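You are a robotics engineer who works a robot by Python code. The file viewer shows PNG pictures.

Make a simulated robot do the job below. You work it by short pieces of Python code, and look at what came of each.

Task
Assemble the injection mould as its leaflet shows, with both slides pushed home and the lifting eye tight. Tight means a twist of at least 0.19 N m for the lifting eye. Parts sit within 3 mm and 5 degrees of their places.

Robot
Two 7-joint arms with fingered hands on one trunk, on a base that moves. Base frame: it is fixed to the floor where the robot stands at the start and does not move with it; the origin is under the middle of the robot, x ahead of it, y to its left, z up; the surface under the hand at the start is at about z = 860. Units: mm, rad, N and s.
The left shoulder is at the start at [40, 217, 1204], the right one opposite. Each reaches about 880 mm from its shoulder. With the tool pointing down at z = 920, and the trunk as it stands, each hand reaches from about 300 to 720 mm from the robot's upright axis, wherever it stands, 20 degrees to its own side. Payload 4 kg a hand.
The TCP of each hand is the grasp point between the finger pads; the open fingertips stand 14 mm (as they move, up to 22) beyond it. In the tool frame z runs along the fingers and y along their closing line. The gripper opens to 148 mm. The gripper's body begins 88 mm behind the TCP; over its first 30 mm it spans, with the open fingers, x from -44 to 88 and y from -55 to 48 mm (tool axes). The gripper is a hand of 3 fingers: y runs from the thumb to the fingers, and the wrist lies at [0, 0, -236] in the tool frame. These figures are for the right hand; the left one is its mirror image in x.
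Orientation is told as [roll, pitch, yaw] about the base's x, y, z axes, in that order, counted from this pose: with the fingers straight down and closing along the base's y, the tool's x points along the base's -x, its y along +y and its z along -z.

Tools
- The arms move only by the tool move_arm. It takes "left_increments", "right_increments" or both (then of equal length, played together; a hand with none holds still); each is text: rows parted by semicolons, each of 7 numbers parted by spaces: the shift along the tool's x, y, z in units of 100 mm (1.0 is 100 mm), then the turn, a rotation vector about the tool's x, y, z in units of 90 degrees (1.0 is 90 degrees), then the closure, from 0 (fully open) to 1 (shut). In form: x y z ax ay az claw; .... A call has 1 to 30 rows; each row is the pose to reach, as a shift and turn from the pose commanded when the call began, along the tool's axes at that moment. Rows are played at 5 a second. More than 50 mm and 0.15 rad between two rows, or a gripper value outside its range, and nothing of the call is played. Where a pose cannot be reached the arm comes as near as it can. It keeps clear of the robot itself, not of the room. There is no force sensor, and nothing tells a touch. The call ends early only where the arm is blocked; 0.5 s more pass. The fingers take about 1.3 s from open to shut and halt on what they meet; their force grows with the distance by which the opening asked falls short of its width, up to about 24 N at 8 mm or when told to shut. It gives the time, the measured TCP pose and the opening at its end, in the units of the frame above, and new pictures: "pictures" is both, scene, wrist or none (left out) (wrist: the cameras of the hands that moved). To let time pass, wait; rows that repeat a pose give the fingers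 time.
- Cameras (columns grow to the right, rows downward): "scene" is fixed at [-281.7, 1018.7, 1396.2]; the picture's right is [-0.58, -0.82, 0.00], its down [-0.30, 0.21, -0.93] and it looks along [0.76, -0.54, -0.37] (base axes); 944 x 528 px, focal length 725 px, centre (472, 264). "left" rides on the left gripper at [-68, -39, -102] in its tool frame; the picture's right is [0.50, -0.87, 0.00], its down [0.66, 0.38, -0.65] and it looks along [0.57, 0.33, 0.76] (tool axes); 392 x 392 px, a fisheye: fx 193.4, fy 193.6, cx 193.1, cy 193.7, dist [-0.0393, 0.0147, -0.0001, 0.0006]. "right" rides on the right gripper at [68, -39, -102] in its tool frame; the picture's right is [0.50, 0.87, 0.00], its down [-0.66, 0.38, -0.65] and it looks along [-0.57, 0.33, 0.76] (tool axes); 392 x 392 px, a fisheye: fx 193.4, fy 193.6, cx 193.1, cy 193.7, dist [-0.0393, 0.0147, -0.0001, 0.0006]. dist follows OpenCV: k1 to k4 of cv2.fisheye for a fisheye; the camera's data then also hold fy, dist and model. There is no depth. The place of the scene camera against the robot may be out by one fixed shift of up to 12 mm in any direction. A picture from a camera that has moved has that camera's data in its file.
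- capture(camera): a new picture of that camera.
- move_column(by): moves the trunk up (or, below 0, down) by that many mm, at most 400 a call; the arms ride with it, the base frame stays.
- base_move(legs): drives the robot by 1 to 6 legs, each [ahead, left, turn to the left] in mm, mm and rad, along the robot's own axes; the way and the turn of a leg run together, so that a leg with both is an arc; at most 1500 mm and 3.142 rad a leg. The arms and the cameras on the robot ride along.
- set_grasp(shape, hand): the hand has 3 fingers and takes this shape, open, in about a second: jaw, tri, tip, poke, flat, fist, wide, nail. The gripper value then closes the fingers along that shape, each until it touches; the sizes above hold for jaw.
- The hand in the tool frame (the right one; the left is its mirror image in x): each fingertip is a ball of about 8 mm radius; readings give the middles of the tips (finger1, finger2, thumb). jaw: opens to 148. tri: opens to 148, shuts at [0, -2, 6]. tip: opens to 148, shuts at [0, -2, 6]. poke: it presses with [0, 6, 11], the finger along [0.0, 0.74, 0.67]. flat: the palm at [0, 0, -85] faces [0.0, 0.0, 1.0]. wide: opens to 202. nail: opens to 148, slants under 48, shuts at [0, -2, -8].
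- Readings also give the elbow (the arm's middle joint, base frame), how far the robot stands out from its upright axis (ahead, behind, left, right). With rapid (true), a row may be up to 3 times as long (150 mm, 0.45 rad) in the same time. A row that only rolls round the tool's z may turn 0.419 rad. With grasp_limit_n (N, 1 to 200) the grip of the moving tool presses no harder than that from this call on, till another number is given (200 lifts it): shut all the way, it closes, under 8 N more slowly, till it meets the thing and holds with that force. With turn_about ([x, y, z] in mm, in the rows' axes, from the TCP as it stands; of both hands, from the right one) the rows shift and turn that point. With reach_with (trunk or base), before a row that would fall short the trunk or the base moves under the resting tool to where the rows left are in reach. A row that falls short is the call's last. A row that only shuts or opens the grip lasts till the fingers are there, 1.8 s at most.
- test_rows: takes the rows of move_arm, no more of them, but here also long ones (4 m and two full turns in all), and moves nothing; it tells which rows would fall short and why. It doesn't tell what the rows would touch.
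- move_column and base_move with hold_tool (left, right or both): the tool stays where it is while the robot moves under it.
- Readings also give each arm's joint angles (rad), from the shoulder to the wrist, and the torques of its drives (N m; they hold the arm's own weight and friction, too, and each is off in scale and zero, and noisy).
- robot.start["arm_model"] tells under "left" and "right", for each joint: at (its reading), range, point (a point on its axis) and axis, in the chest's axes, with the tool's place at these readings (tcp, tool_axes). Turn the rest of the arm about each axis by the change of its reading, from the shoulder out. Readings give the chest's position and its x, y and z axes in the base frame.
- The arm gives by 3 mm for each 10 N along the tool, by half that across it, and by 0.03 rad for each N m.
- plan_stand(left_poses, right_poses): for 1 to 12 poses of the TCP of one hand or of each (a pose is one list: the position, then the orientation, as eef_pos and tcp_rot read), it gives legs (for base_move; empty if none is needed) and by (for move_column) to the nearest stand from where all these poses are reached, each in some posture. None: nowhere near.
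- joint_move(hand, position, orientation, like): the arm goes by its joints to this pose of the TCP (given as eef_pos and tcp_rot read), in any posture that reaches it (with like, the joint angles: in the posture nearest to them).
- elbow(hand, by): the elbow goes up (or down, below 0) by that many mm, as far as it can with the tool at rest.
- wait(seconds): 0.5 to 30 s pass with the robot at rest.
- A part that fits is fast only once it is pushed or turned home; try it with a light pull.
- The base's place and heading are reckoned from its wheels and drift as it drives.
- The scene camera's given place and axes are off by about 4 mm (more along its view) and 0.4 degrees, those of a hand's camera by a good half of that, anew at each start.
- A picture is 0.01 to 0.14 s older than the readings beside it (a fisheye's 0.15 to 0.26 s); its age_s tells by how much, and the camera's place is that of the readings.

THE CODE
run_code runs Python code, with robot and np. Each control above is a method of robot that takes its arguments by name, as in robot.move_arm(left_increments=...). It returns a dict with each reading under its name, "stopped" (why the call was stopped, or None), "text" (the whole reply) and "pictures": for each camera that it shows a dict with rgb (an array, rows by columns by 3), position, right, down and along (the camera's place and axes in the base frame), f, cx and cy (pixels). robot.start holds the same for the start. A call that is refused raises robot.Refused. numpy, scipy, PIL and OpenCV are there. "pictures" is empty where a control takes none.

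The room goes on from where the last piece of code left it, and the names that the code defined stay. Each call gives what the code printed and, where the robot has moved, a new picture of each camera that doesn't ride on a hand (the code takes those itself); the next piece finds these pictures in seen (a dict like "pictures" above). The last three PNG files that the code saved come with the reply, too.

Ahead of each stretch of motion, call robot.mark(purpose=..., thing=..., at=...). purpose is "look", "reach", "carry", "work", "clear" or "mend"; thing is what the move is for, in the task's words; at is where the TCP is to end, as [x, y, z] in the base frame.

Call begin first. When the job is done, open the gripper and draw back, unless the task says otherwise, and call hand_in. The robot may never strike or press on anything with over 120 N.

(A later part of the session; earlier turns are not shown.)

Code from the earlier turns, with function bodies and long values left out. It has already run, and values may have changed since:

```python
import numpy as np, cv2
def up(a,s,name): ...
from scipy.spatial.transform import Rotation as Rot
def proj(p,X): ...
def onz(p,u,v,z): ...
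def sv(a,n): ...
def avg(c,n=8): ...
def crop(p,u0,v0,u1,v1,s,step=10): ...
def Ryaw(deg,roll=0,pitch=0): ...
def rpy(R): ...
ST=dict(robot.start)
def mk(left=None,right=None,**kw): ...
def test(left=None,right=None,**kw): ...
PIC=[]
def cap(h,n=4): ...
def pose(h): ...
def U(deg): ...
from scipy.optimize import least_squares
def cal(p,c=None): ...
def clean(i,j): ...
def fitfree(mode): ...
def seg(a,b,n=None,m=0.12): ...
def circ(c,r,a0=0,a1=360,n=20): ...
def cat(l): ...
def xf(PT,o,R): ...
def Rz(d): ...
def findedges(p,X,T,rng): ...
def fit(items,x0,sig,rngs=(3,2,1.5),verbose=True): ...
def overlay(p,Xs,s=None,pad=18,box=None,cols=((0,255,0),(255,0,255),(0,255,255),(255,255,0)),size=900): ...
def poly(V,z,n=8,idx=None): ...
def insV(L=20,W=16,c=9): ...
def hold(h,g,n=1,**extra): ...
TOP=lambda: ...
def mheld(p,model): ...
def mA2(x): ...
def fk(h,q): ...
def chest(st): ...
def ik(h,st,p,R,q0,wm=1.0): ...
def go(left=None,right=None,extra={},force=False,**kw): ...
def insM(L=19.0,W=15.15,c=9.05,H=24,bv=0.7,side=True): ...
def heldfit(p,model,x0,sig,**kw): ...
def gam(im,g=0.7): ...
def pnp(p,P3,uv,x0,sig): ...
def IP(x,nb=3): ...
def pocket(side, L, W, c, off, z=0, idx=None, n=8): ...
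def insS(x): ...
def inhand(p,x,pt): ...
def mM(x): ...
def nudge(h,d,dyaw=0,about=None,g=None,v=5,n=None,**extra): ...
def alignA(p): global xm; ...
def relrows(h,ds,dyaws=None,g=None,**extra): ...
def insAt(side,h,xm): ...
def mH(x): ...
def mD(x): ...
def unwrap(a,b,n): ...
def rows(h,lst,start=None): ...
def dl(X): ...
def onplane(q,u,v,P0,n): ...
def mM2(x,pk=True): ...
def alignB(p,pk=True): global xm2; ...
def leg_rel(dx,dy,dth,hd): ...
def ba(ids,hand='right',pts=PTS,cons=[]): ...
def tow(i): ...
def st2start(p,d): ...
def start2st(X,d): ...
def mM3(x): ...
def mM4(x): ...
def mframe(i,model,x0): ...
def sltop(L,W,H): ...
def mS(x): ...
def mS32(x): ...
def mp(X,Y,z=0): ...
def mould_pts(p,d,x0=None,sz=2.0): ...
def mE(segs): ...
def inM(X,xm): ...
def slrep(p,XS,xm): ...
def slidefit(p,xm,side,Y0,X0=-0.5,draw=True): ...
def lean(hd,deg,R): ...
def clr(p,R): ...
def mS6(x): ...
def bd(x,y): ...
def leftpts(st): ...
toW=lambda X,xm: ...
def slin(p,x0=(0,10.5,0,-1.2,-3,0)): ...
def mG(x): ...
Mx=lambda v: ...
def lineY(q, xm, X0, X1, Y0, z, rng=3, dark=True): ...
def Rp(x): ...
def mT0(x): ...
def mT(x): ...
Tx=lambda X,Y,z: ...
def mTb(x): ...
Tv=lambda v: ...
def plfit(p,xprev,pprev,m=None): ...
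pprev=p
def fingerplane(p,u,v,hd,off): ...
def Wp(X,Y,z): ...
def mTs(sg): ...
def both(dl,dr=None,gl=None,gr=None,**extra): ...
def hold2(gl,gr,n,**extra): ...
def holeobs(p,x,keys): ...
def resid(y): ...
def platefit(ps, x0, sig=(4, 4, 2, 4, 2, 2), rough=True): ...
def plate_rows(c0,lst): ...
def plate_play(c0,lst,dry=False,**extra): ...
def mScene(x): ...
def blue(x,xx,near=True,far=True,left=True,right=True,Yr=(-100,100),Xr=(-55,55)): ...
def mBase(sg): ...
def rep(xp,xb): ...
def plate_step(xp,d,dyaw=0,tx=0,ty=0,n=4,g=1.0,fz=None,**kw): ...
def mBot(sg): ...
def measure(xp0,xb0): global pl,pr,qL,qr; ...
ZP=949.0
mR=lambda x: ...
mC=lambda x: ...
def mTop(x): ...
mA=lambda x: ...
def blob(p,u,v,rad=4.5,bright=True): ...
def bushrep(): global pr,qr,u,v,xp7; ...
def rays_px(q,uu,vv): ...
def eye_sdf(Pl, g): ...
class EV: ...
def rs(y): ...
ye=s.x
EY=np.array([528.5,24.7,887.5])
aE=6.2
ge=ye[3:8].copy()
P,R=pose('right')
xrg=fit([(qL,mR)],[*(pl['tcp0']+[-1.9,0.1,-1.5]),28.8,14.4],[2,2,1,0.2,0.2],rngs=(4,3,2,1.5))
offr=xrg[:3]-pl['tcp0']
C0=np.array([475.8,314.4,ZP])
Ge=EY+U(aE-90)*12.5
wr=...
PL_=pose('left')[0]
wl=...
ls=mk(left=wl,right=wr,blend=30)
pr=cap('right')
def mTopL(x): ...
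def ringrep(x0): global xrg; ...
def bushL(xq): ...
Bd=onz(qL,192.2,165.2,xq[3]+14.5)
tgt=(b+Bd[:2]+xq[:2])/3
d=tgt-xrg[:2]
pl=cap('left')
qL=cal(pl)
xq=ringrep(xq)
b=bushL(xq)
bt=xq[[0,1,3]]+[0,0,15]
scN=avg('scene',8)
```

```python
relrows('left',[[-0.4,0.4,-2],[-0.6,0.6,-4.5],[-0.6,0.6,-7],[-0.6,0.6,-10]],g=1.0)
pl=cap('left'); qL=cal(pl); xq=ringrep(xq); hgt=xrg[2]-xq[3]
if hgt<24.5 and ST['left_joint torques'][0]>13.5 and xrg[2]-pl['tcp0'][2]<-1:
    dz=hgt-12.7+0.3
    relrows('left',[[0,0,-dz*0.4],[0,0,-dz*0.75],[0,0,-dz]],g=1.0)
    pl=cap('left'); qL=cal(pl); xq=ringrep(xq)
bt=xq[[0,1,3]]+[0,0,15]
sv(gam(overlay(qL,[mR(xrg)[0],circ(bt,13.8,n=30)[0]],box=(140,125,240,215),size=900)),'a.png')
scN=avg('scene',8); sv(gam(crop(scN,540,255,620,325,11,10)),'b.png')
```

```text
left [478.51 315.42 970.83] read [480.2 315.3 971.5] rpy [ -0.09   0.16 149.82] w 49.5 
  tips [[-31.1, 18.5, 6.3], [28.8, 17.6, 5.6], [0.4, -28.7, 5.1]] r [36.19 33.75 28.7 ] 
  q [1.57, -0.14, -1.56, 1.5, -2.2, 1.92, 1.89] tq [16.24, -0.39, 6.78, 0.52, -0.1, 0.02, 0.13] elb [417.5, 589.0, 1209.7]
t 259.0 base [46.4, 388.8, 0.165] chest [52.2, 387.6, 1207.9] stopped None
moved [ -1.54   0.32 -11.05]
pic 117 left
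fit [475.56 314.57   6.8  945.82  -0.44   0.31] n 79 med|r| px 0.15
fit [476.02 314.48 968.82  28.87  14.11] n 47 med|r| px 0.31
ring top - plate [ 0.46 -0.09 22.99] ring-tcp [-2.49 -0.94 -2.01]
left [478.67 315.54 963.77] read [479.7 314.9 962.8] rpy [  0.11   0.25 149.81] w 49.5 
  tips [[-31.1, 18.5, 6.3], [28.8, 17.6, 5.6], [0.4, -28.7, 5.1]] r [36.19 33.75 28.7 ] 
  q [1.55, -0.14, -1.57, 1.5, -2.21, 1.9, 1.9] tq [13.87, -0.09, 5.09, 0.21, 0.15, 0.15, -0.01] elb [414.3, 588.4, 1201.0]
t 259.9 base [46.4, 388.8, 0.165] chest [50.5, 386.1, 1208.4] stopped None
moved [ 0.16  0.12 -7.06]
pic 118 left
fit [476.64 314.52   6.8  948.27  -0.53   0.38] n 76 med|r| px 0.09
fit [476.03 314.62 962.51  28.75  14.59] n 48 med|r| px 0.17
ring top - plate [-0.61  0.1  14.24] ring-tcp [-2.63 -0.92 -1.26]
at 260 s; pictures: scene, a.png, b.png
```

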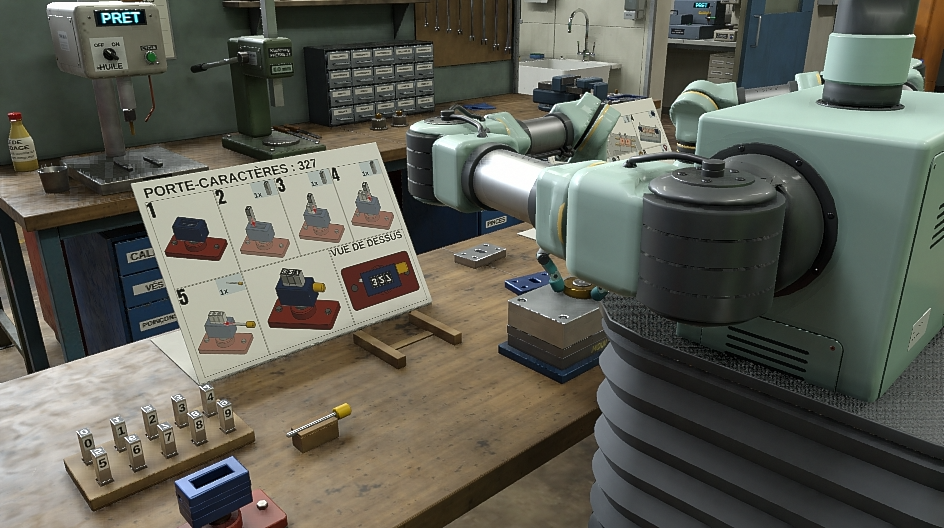

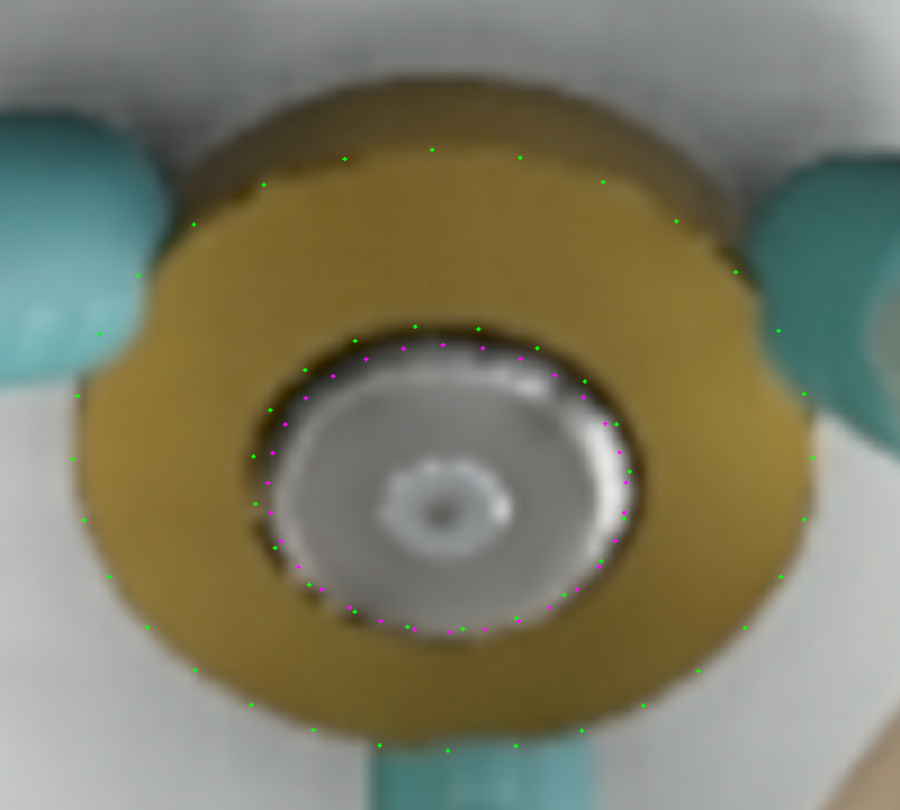

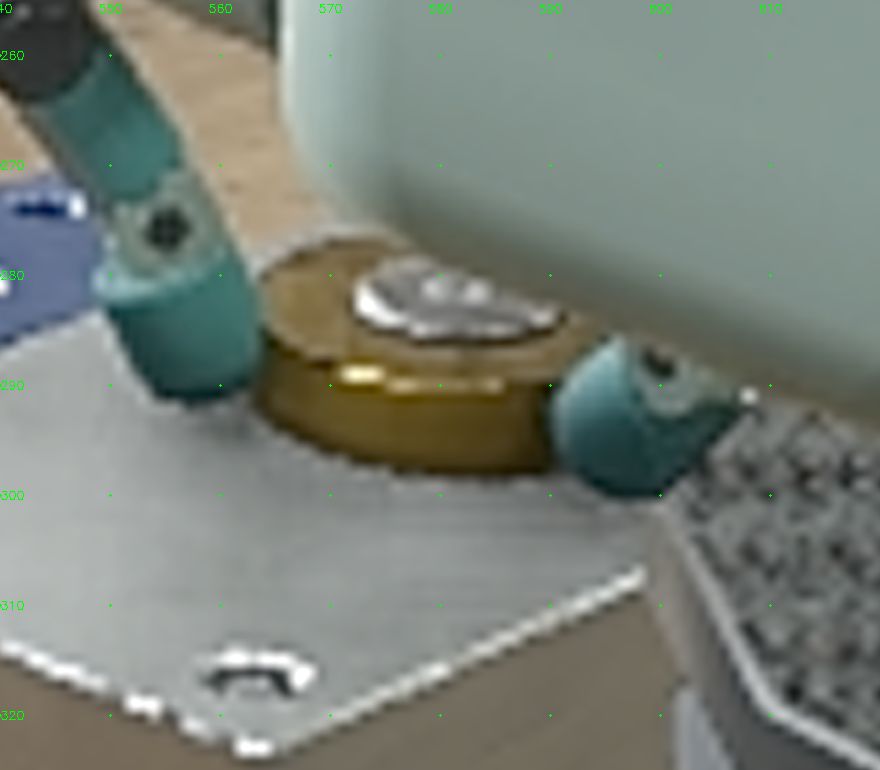

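```python
def eyefit(p,o0,yaw0,tilt0=(0,0),sig=(3,3,0.7,4,0.3,0.3),g=None,extra=()):
    g=ge if g is None else g; e=EV(p,np.array(o0)+[0,0,20],30); y0=np.array([*o0,yaw0,*tilt0],float); sig=np.array(sig,float)
    RR_=lambda y:Rz(y[3])@Rot.from_rotvec(np.radians([y[4],y[5],0])).as_matrix()
    s=least_squares(lambda y:np.concatenate([(e.render(y[:3],RR_(y),g)-e.m)*e.w/0.25,(y-y0)/sig]),y0,loss='soft_l1',max_nfev=30,x_scale=[1,1,1,3,3,3]); y=s.x
    return y,RR_(y),e.img(y[:3],RR_(y),g,600)
y,Re,im=eyefit(PIC[114],EY,aE); print(y,PIC[114]['tcp0']); sv(im,'a.png')
EY=np.array([y[0],y[1],887.5]); aE=y[3]; Ge=EY+U(aE-90)*12.5
robot.mark(purpose='clear',thing='locating ring',at=[400,535,1030])
relrows('left',[[0,0,1],[0,0,2]],g=[0.58,0.5])
P,R=pose('left')
wl=[(P+[0,0,35],R,0.5,18),(np.array([400,535,1030]),R,0.5)]
wr=[(Ge+[0,0,52],Ryaw(aE+180),0.62,5),(Ge+[0,0,30.5],Ryaw(aE+180),0.63,4)]
robot.mark(purpose='reach',thing='lifting eye',at=(Ge+[0,0,30.5]).tolist())
go(left=wl,right=wr,blend=20)
pr=cap('right'); y,Re,im=eyefit(pr,EY,aE); print(y,'tcp in eye',Re.T@(pr['tcp0']-y[:3])); sv(im,'b.png'); up(gam(pr['rgb']),2.2,'c.png')
```

```text
[532.5   24.7  893.27   7.49  -0.42   0.2 ] [531.44   9.51 951.84]
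left [479.16 315.63 963.7 ] read [480.9 313.9 963.9] rpy [  0.03   0.15 149.8 ] w 74.2 
  tips [[-40.9, 24.8, 6.6], [37.6, 22.5, 6.5], [0.1, -43.0, 6.1]] r [47.83 43.82 43.  ] 
  q [1.55, -0.14, -1.57, 1.49, -2.21, 1.9, 1.89] tq [15.46, -0.83, 5.52, 0.13, -0.06, 0.12, 0.01] elb [414.0, 589.9, 1202.8]
t 260.9 base [46.4, 388.8, 0.165] chest [50.8, 385.9, 1208.3] stopped None
moved [ 0.49  0.1  -0.07]
left [ 399.54  534.09 1031.26] read [ 399.7  534.1 1029.7] rpy [ -0.07   0.17 149.84] w 74.3 
  tips [[-39.5, 22.0, 5.7], [40.0, 21.9, 5.6], [0.9, -43.7, 6.7]] r [45.21 45.6  43.71] 
  q [1.66, 0.5, -1.46, 2.18, -2.1, 2.03, 1.9] tq [15.09, 0.15, 5.18, -0.98, 0.05, 0.17, -0.04] elb [354.7, 808.4, 1240.8]
right [532.64  12.86 918.09] read [532.2  10.8 918.1] rpy [   0.19   -0.14 -172.6 ] w 75.3 
  tips [[38.8, 23.4, 6.4], [-39.0, 22.8, 5.4], [0.4, -45.2, 6.2]] r [45.31 45.18 45.2 ] 
  q [1.82, 1.3, -2.04, 1.84, -2.04, 1.58, -1.47] tq [9.55, -3.6, 6.87, -1.18, -0.1, -0.05, 0.03] elb [302.2, -137.5, 1225.5]
t 263.6 base [46.4, 388.8, 0.165] chest [51.3, 387.8, 1206.0] stopped None
pic 119 right
[531.93  24.25 892.74   6.56  -0.73   1.4 ] tcp in eye [ -1.21 -11.72  25.18]
at 264 s; pictures: scene, a.png, b.png, c.png
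```

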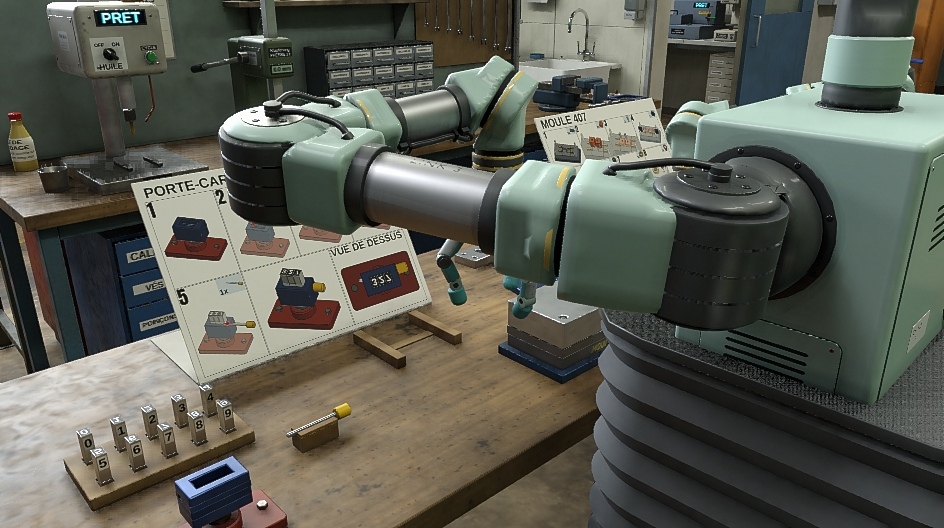

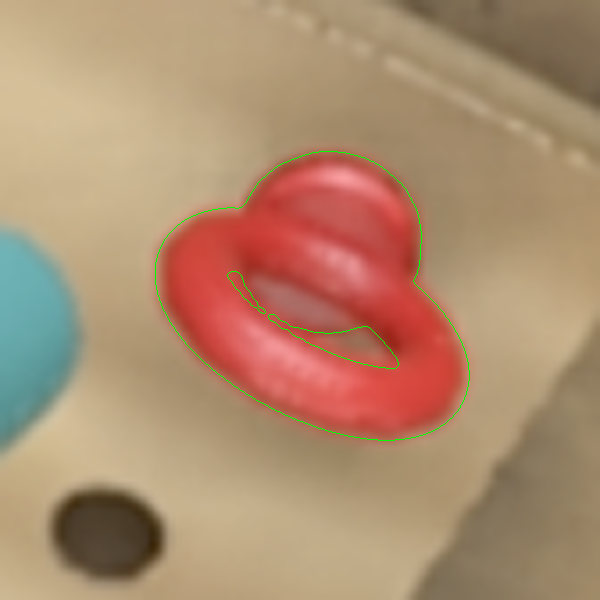

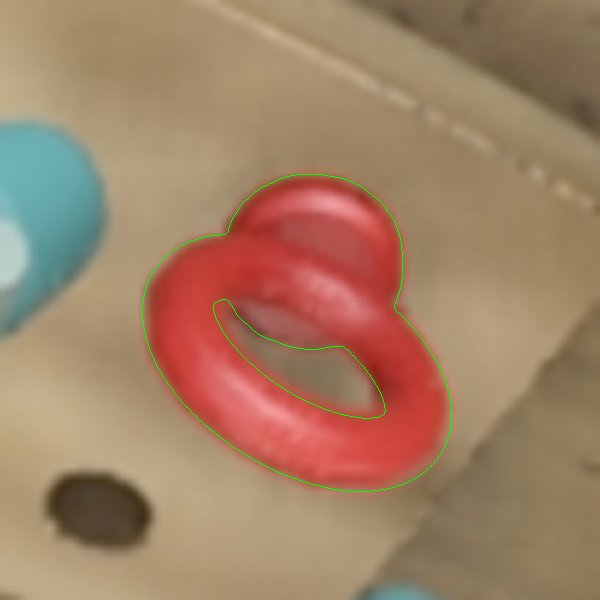

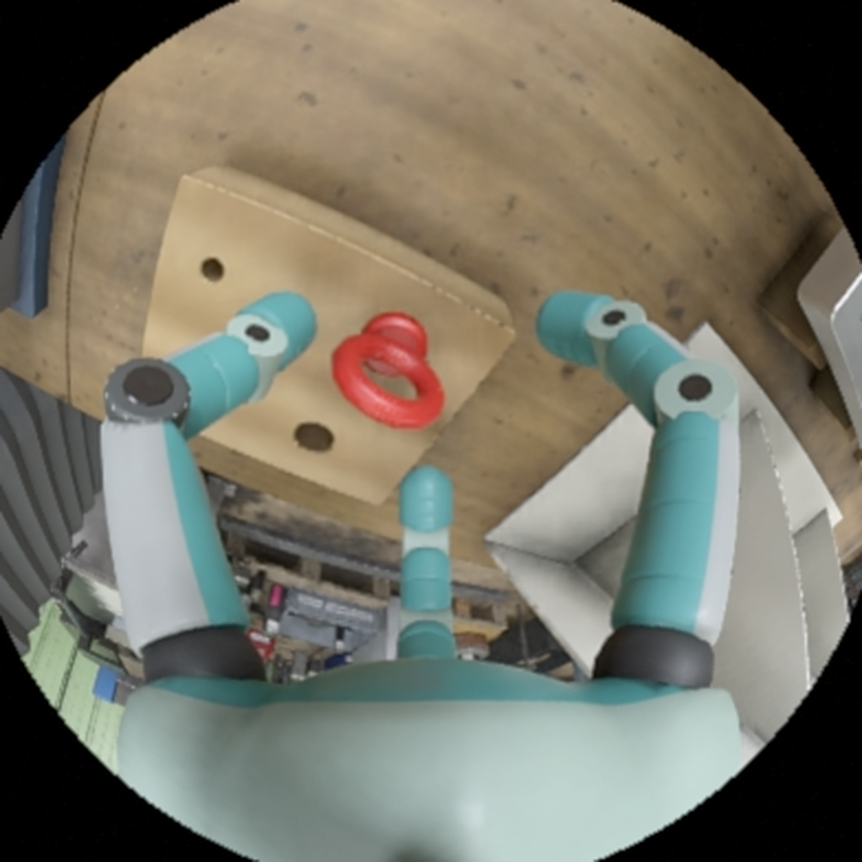

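```python
def render2(e,o,R,g,fat):
    P=e.q['position']+e.d[:,None,:]*e.t[None,:,None]; D=eye_sdf((P-o)@R,g).min(1)-fat*e.px; return 1/(1+np.exp(np.clip(D/(0.4*e.px),-30,30)))
c=np.array([530,25,912.]); idx=(93,101,103,114,119); views=[EV(PIC[i],c) for i in idx]; nv=len(idx)
def rs(y):
    return np.concatenate([(render2(e,y[:3]+d[:3],Rz(y[3]),y[4:9],d[3])-e.m)*e.w/0.5 for e,d in zip(views,y[9:].reshape(-1,4))]+[(y[9:].reshape(-1,4)/[0.25,0.25,0.25,0.3]).ravel()])
s=least_squares(rs,np.r_[530,24.7,890,7,ge,np.zeros(4*nv)],loss='soft_l1',max_nfev=25); print(s.x[:9],s.x[9:].reshape(-1,4))
ye=s.x
sv(np.hstack([e.img(ye[:3]+d[:3],Rz(ye[3]),ye[4:9],380) for e,d in zip(views,ye[9:].reshape(-1,4))]),'a.png')
# block's bush hole and pin hole, as a check of this picture's pose
q119=cal(PIC[119]); print(onz(q119,314/2.2-.3,437/2.2-.3,887.5),onz(q119,212/2.2-.3,269/2.2-.3,887.5))
```

```text
[528.67  24.06 888.27   7.23  11.97   5.8   14.71   4.39  23.61] [[ 0.    0.07 -0.06  0.14]
 [-0.93  0.19 -0.04 -0.29]
 [-1.01  1.32  0.67 -0.74]
 [ 1.31 -0.39 -0.15  0.5 ]
 [ 0.75 -1.15  0.    0.55]]
[469.88  23.82 887.5 ] [516.7   93.22 887.5 ]
at 264 s; pictures: a.png
```

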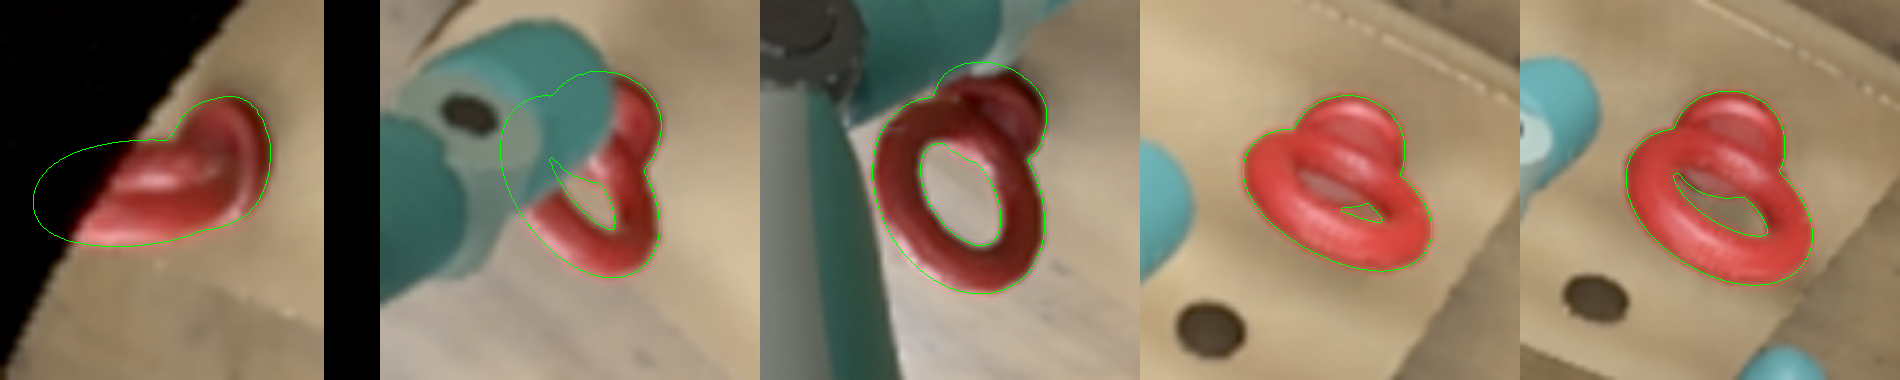

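```python
ge=ye[4:9].copy()
relrows('right',[[-1.2,-1.7,0],[-1.7,-2.4,0]],g=[0.65,0.66])
hold('right',1.0,12,grasp_limit_n=10)
def eyefit2(p,o0,yaw0,tilt0=(0,0),sig=(3,3,0.5,4,1,1),fat0=0.4):
    e=EV(p,np.array(o0)+[0,0,18],32); y0=np.array([*o0,yaw0,*tilt0,fat0],float); sig=np.array([*sig,0.3],float)
    RR_=lambda y:Rz(y[3])@Rot.from_rotvec(np.radians([y[4],y[5],0])).as_matrix()
    s=least_squares(lambda y:np.concatenate([(render2(e,y[:3],RR_(y),ge,y[6])-e.m)*e.w/0.5,3*(y-y0)/sig]),y0,loss='soft_l1',max_nfev=30,x_scale=[1,1,1,3,3,3,0.3]); y=s.x
    return y,RR_(y),e.img(y[:3],RR_(y),ge,700)
pr=cap('right'); y,Re,im=eyefit2(pr,[529,23.5,888.2],7.2); print(y,'tcp in eye',Re.T@(pr['tcp0']-y[:3])); sv(im,'b.png'); sv(gam(crop(cal(pr),110,100,280,250,5.5,0)),'c.png')
```

```text
right [531.49  10.96 916.99] read [530.1   8.7 917.9] rpy [   0.29    0.01 -172.64] w 68.8 
  tips [[36.2, 21.4, 5.5], [-35.8, 21.5, 5.5], [0.1, -42.5, 6.5]] r [42.05 41.76 42.5 ] 
  q [1.82, 1.3, -2.04, 1.84, -2.05, 1.58, -1.48] tq [9.52, -3.14, 6.87, -1.15, -0.08, 0.01, -0.06] elb [295.9, -138.7, 1226.4]
t 264.5 base [46.4, 388.8, 0.165] chest [51.2, 387.9, 1206.0] stopped None
moved [-1.15 -1.91 -1.1 ]
right [531.48  10.9  916.67] read [530.1   8.7 917.6] rpy [   0.27    0.01 -172.64] w 33.2 
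  tips [[9.4, 4.8, 5.7], [-9.3, 4.9, 4.9], [0.1, -36.9, 5.8]] r [10.55 10.51 36.9 ] 
  q [1.81, 1.31, -2.04, 1.84, -2.05, 1.58, -1.48] tq [10.28, -3.06, 6.99, -1.25, -0.19, 0.08, -0.01] elb [295.9, -138.7, 1226.4]
t 269.8 base [46.4, 388.8, 0.165] chest [51.3, 387.9, 1206.0] stopped None
pic 120 right
[529.52  22.22 888.24   6.63  -0.92  -0.81   0.62] tcp in eye [  1.04 -11.92  28.24]
at 270 s; pictures: scene, b.png, c.png
```

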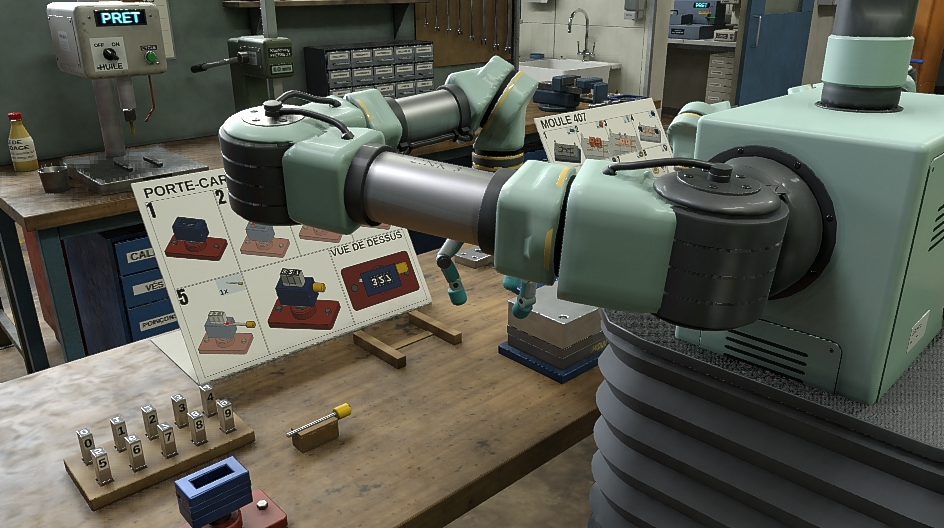

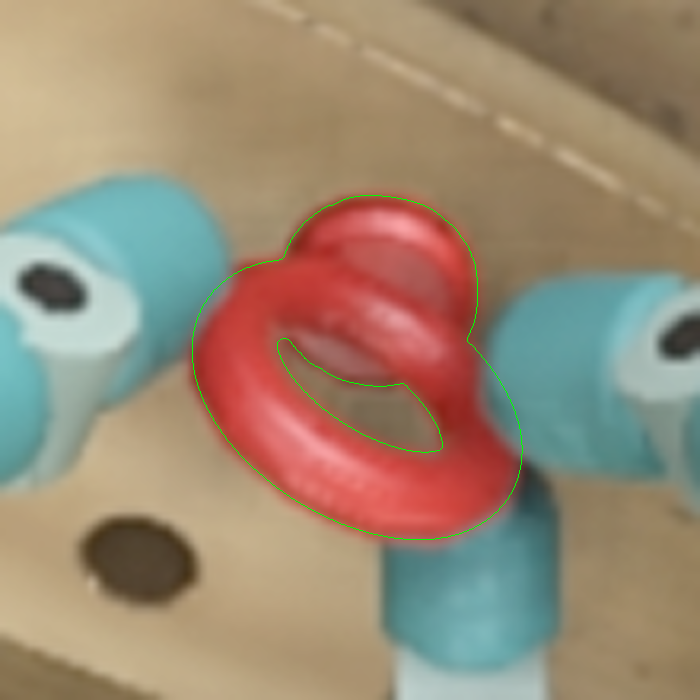

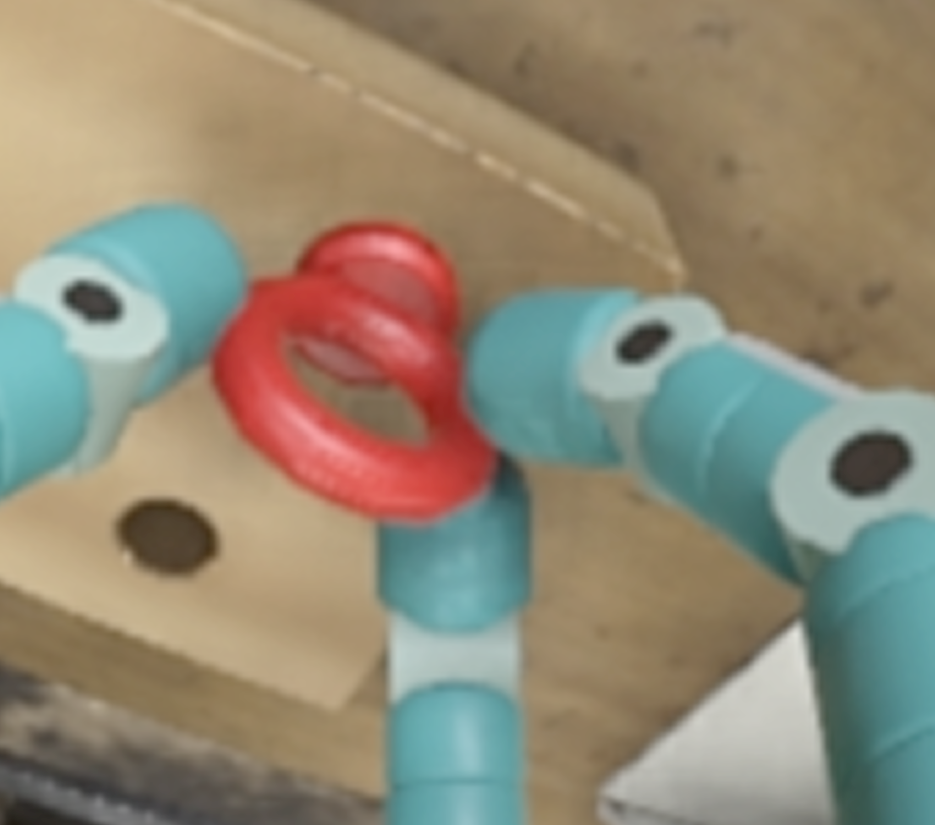

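```python
robot.mark(purpose='carry',thing='lifting eye',at=[485.6,240,990])
relrows('right',[[0,0,z] for z in(3,9,17,26,35,42)],g=1.0)
pprev=pr; pr=cap('right'); dP=pr['tcp0']-pprev['tcp0']
y2,Re,im=eyefit2(pr,y[:3]+dP,y[3],sig=(3,3,0.7,4,3,3)); print(y2,'tcp in eye',Re.T@(pr['tcp0']-y2[:3])); sv(im,'b.png'); sv(gam(crop(cal(pr),130,95,240,210,8,10)),'c.png')
pl=cap('left'); u_,v_=proj(cal(pl),y2[None,:3])[0]; print(u_,v_)
```

```text
right [530.93  11.47 959.07] read [530.6   9.1 959.5] rpy [   0.1    -0.08 -172.46] w 32.9 
  tips [[9.4, 4.8, 5.7], [-9.1, 5.1, 4.2], [-0.1, -35.8, 4.5]] r [10.55 10.43 35.8 ] 
  q [1.93, 1.31, -2.05, 1.85, -2.05, 1.7, -1.54] tq [10.51, -4.91, 6.92, -0.95, -0.04, 0.06, 0.04] elb [291.1, -138.9, 1237.5]
t 271.5 base [46.4, 388.8, 0.165] chest [51.1, 388.5, 1209.3] stopped None
moved [-0.55  0.57 42.4 ]
pic 121 right
Traceback (most recent call last):
  File "code163", line 3, in <module>
    pprev=pr; pr=cap('right'); dP=pr['tcp0']-pprev['tcp0']
                                  ~~^^^^^^^^
KeyError: 'tcp0'
at 272 s; pictures: scene
```

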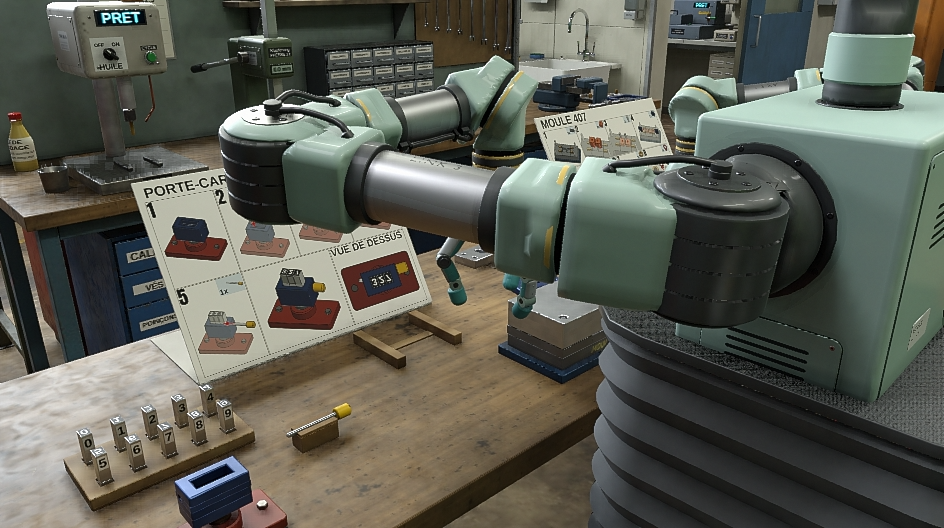

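```python
qr=cal(pr); dP=pr['tcp0']-pprev['tcp0']
y2,Re,im=eyefit2(pr,y[:3]+dP,y[3],sig=(3,3,0.7,4,3,3)); print(y2,'tcp in eye',Re.T@(pr['tcp0']-y2[:3])); sv(im,'b.png')
sv(gam(overlay(qr,[circ(y2[:3]+Re@[0,0,-L],5,n=12)[0] for L in(10,20)],box=(130,95,240,210),size=900)),'c.png')
```

```text
[528.74  22.23 930.76   7.57  -0.85   0.01   0.24] tcp in eye [  0.75 -11.36  28.14]
at 272 s; pictures: b.png, c.png
```

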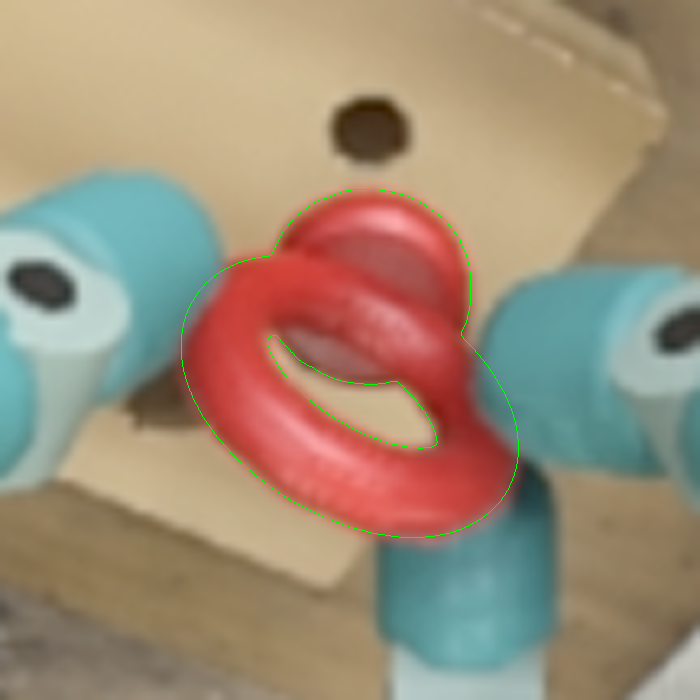

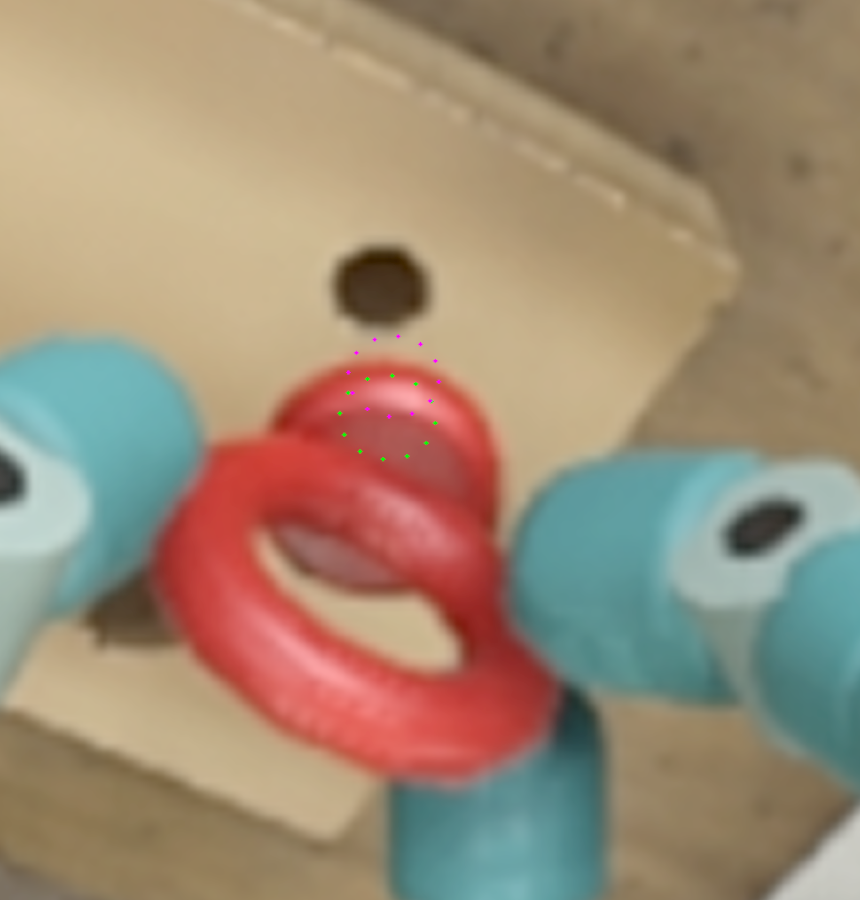

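```python
mH=lambda x:circ([x[0],x[1],887.5],x[2],n=20); print('block hole',fit([(qr,mH)],[528.7,23,5],[2,2,1],verbose=False))
eH=pr['R0'].T@(y2[:3]-pr['tcp0']); RH=pr['R0'].T@Re; print(eH)
HE=np.array([485.6,239.9,948.5]); Rs_=Ryaw(295)
tg=HE+[0,0,21]-Rs_@eH
P,R=pose('right')
wr=[(np.array([522,70,1003]),Ryaw(222),1.0),(tg+[3,-12,12],Ryaw(286),1.0),(tg,Rs_,1.0,12)]
test(right=wr,blend=35); go(right=wr,blend=35)
pr=cap('right'); qr=cal(pr); print(ST.get("right joints allow a turn about the tool's z of"))
def eye_now(p,sig=(2,2,0.7,3,2,2),o=None,R=None):
    cal(p); o=p['tcp0']+p['R0']@eH if o is None else o; R=p['R0']@RH if R is None else R
    yaw=np.degrees(np.arctan2(R[1,0],R[0,0])); rv=np.degrees(Rot.from_matrix(Rz(-yaw)@R).as_rotvec())
    return eyefit2(p,o,yaw,rv[:2],sig=sig)
y3,Re,im=eye_now(pr); print(y3,pr['R0'].T@(y3[:3]-pr['tcp0']))
sv(gam(overlay(qr,[circ(HE,5.3,n=16)[0],mT([476,314.3,7.3,948.5,0,0])[0]],box=(0,0,392,392),size=1000)),'a.png'); sv(im,'b.png')
pl=cap('left'); u_,v_=proj(cal(pl),y3[None,:3])[0]; sv(gam(crop(cal(pl),u_-35,v_-35,u_+35,v_+35,10,0)),'c.png')
```

```text
block hole [527.92  24.71   5.45]
[ -0.72 -11.    28.29]
[16] every row is in reach
right fingertips at the last pose, as now bent (base frame): [[497.0, 252.0, 992.0], [505.0, 236.0, 993.0], [463.0, 227.0, 993.0]]
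right [496.81 245.82 996.04] read [496.6 244.5 997.7] rpy [ -0.19  -0.14 -65.24] w 32.9 
  tips [[9.4, 4.8, 5.7], [-9.1, 5.1, 4.2], [-0.1, -35.8, 4.5]] r [10.55 10.43 35.8 ] 
  q [1.93, 0.82, -1.97, 2.12, -1.9, 1.6, -2.65] tq [13.55, -2.56, 6.41, -1.9, -0.04, 0.0, -0.02] elb [414.5, -17.7, 1294.2]
t 275.1 base [46.4, 388.8, 0.165] chest [50.4, 389.6, 1211.1] stopped None
pic 122 right
[6.283, -0.349]
[487.51 240.04 967.49 115.     0.28   0.33  -0.23] [ -1.29 -10.78  28.59]
pic 123 left
at 275 s; pictures: scene, a.png, b.png, c.png
```

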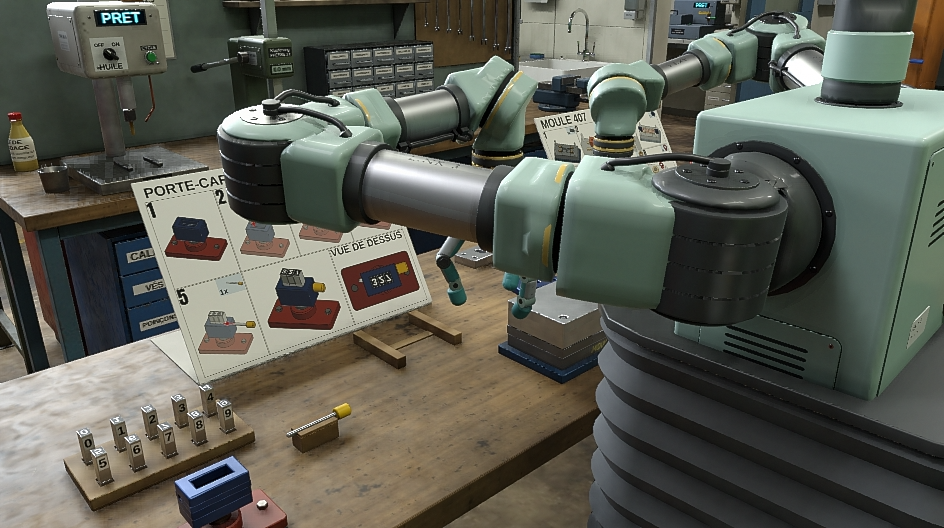

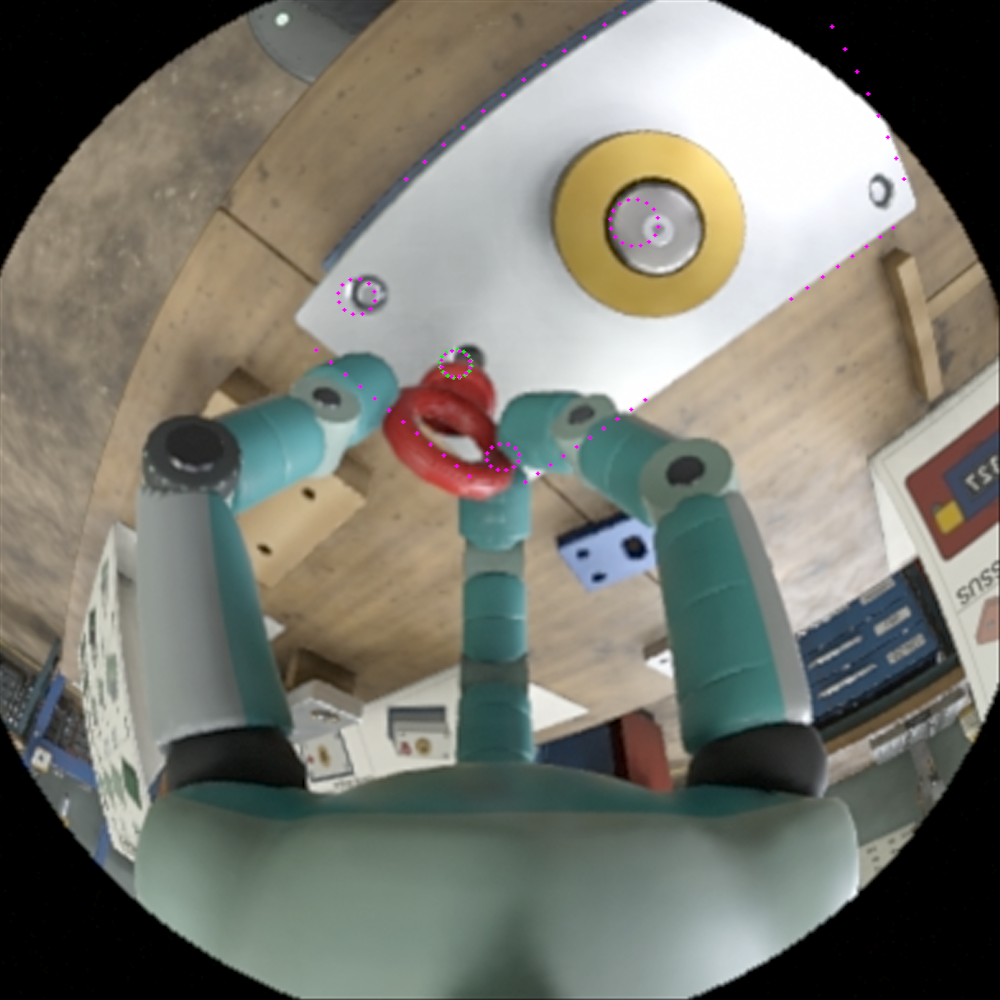

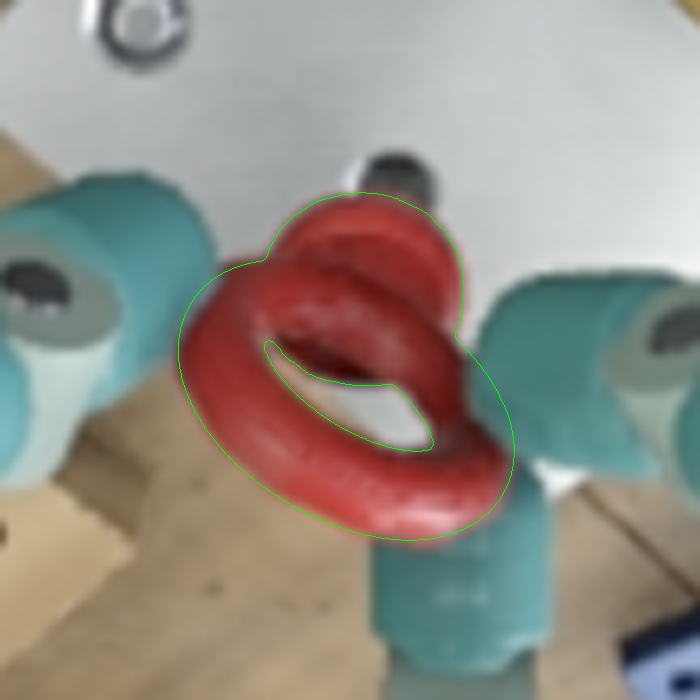

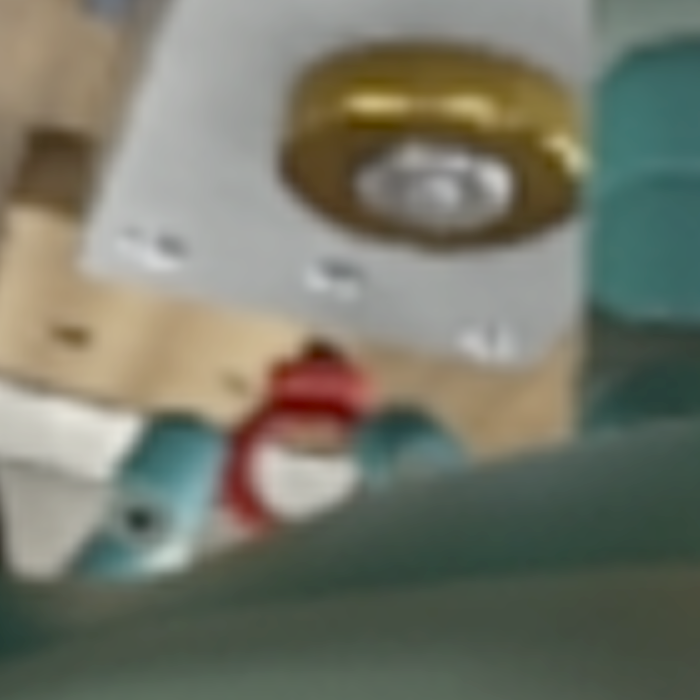

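```python
def vis(p,PT,cell=2):
    # keep only model points that are not on fingers, the eye or the black rim
    X,T=PT; uv=proj(cal(p),X); a=cv2.GaussianBlur(p['rgb'],(0,0),0.6).astype(float)
    bad=((a[...,1]>a[...,0]*1.25)|(a[...,0]>a[...,1]*1.6)).astype(np.uint8); yy,xx=np.mgrid[:392,:392]; bad|=(np.hypot(xx-193,yy-194)>200).astype(np.uint8); bad[285:]=1; bad[:3]=1
    bad=cv2.dilate(bad,np.ones((9,9),np.uint8)); k=np.array([0<=u<392 and 0<=v<392 and not bad[int(v),int(u)] for u,v in uv]); return k
def mAll(x):
    l=[seg([55,-103,0],[55,103,0],36),seg([-55,-103,0],[-55,103,0],36),seg([-53,-105.2,0],[53,-105.2,0],20),seg([-53,105.2,0],[53,105.2,0],14),circ([-39.9,-80.6,0],6.4,n=12),circ([40,-89.5,0],6.4,n=12),circ([-39.9,89.4,0],6.4,n=12),circ([40,89.4,0],6.4,n=12)]
    return xf(cat(l),[x[0],x[1],x[3]],Rp(x))
def plate_now(p,x0,rngs=(6,5,4,3,2,1.5)):
    k=vis(p,mAll(x0)); m=lambda x:tuple(a[k] for a in mAll(x))
    x=fit([(cal(p),m)],x0,[3,3,1,1.5,0.25,0.25],rngs=rngs); return x,m(x)[0]
xq,Xq=plate_now(pr,np.array([477,317,7.3,948.5,0,0]))
Hh=lambda xq:Rp(xq)@[0.1,-75,0]+xq[[0,1,3]]
print('hole',Hh(xq),'eye-hole',y3[:3]-Hh(xq))
mA=lambda x:circ([x[0],x[1],xq[3]],5.2,145-90,145+90,n=16); xh=fit([(qr,mA)],Hh(xq)[:2],[1,1],rngs=(2,1.5))
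sv(gam(overlay(qr,[Xq,mA(xh)[0]],box=(60,0,392,240),size=1100)),'a.png')
qL=cal(pl); e_=y3[:3]
sv(gam(overlay(qL,[np.array([e_+[0,0,z] for z in(-15,-10,-5,0,5.8,23.6)]),Hh(xq)[None]],box=(u_-20,v_-20,u_+20,v_+20),size=800)),'c.png')
```

```text
fit [477.1  317.73   7.92 946.12  -0.2    0.01] n 73 med|r| px 0.09
hole [487.53 243.46 946.38] eye-hole [-0.02 -3.43 21.11]
fit [487.84 243.62] n 16 med|r| px 0.09
at 275 s; pictures: a.png, c.png
```

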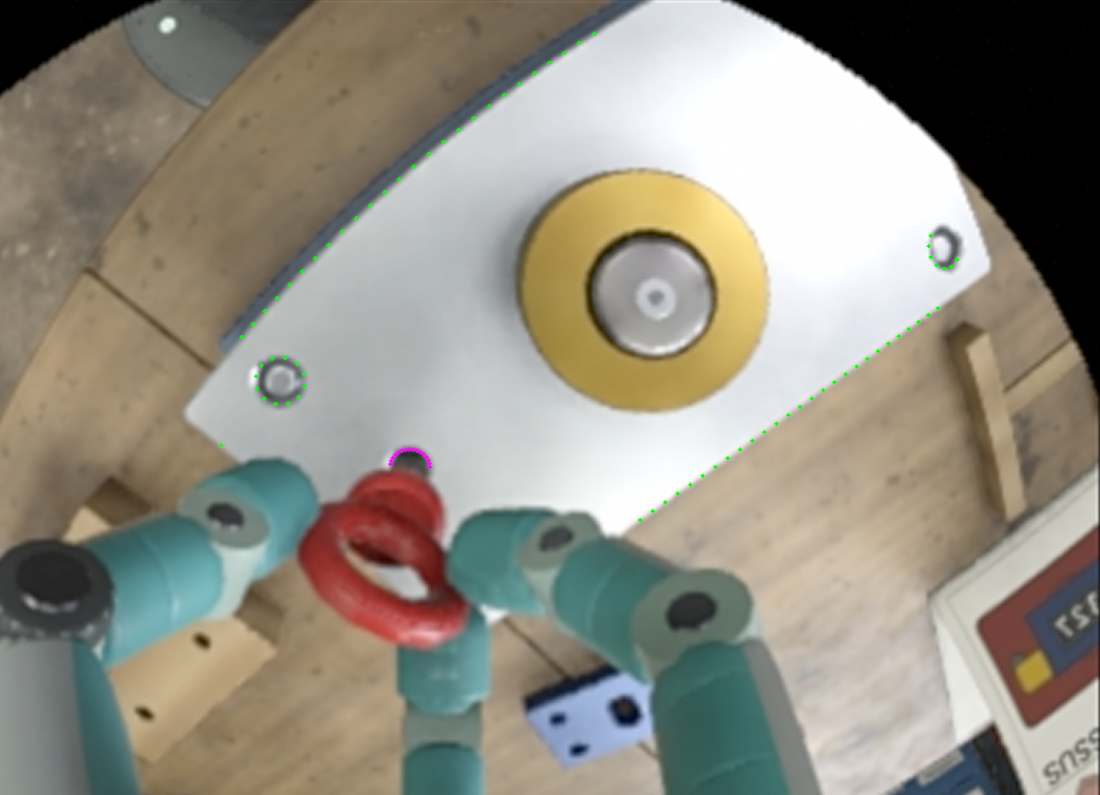

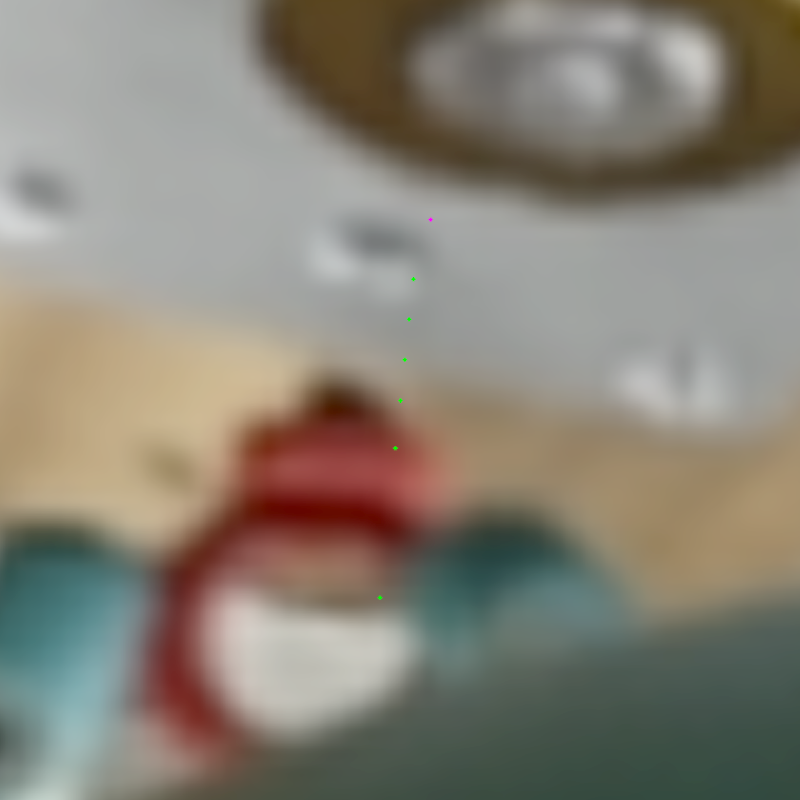

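```python
relrows('right',[[0.1,2.2,-2.5],[0.2,3.4,-5],[0.2,3.4,-7]],g=1.0)
def eye_rep(show_=True):
    global pr,qr,xq,y3,Re,eH,RH,pl
    pr=cap('right'); qr=cal(pr); y3,Re,im=eye_now(pr); xq,Xq=plate_now(pr,xq)
    eh=pr['R0'].T@(y3[:3]-pr['tcp0']); print('eye-hole',(y3[:3]-Hh(xq)).round(1),'yaw',round(y3[3],1),'tilt',y3[4:6].round(1),'in hand',eh.round(1),'rel yaw',round((y3[3]-np.degrees(rpy(pr['R0'])[2])+90)%180-90,1))
    pl=cap('left'); u_,v_=proj(cal(pl),Hh(xq)[None]+[0,0,15])[0]
    if show_: sv(np.hstack([im,gam(crop(cal(pl),u_-25,v_-20,u_+20,v_+25,700/45,0))[:700,:700]]),'b.png')
    return eh
eh=eye_rep()
```

```text
right [494.97 248.18 989.69] read [496.1 246.9 991.1] rpy [ -0.24  -0.13 -65.17] w 32.9 
  tips [[9.4, 4.8, 5.7], [-9.1, 5.1, 4.2], [-0.1, -35.8, 4.5]] r [10.55 10.43 35.8 ] 
  q [1.92, 0.81, -1.97, 2.12, -1.91, 1.58, -2.63] tq [13.67, -1.59, 6.3, -1.51, -0.11, -0.02, -0.05] elb [422.0, -10.5, 1292.9]
t 276.2 base [46.4, 388.8, 0.165] chest [50.4, 389.5, 1211.1] stopped None
moved [-1.84  2.36 -6.35]
pic 124 right
fit [476.22 315.07   6.94 946.88  -0.3   -0.07] n 71 med|r| px 0.09
eye-hole [-0.   2.1 14.5] yaw 114.9 tilt [-0.1  0.2] in hand [ -0.9 -10.9  28. ] rel yaw 0.1
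pic 125 left
at 276 s; pictures: scene, b.png
```

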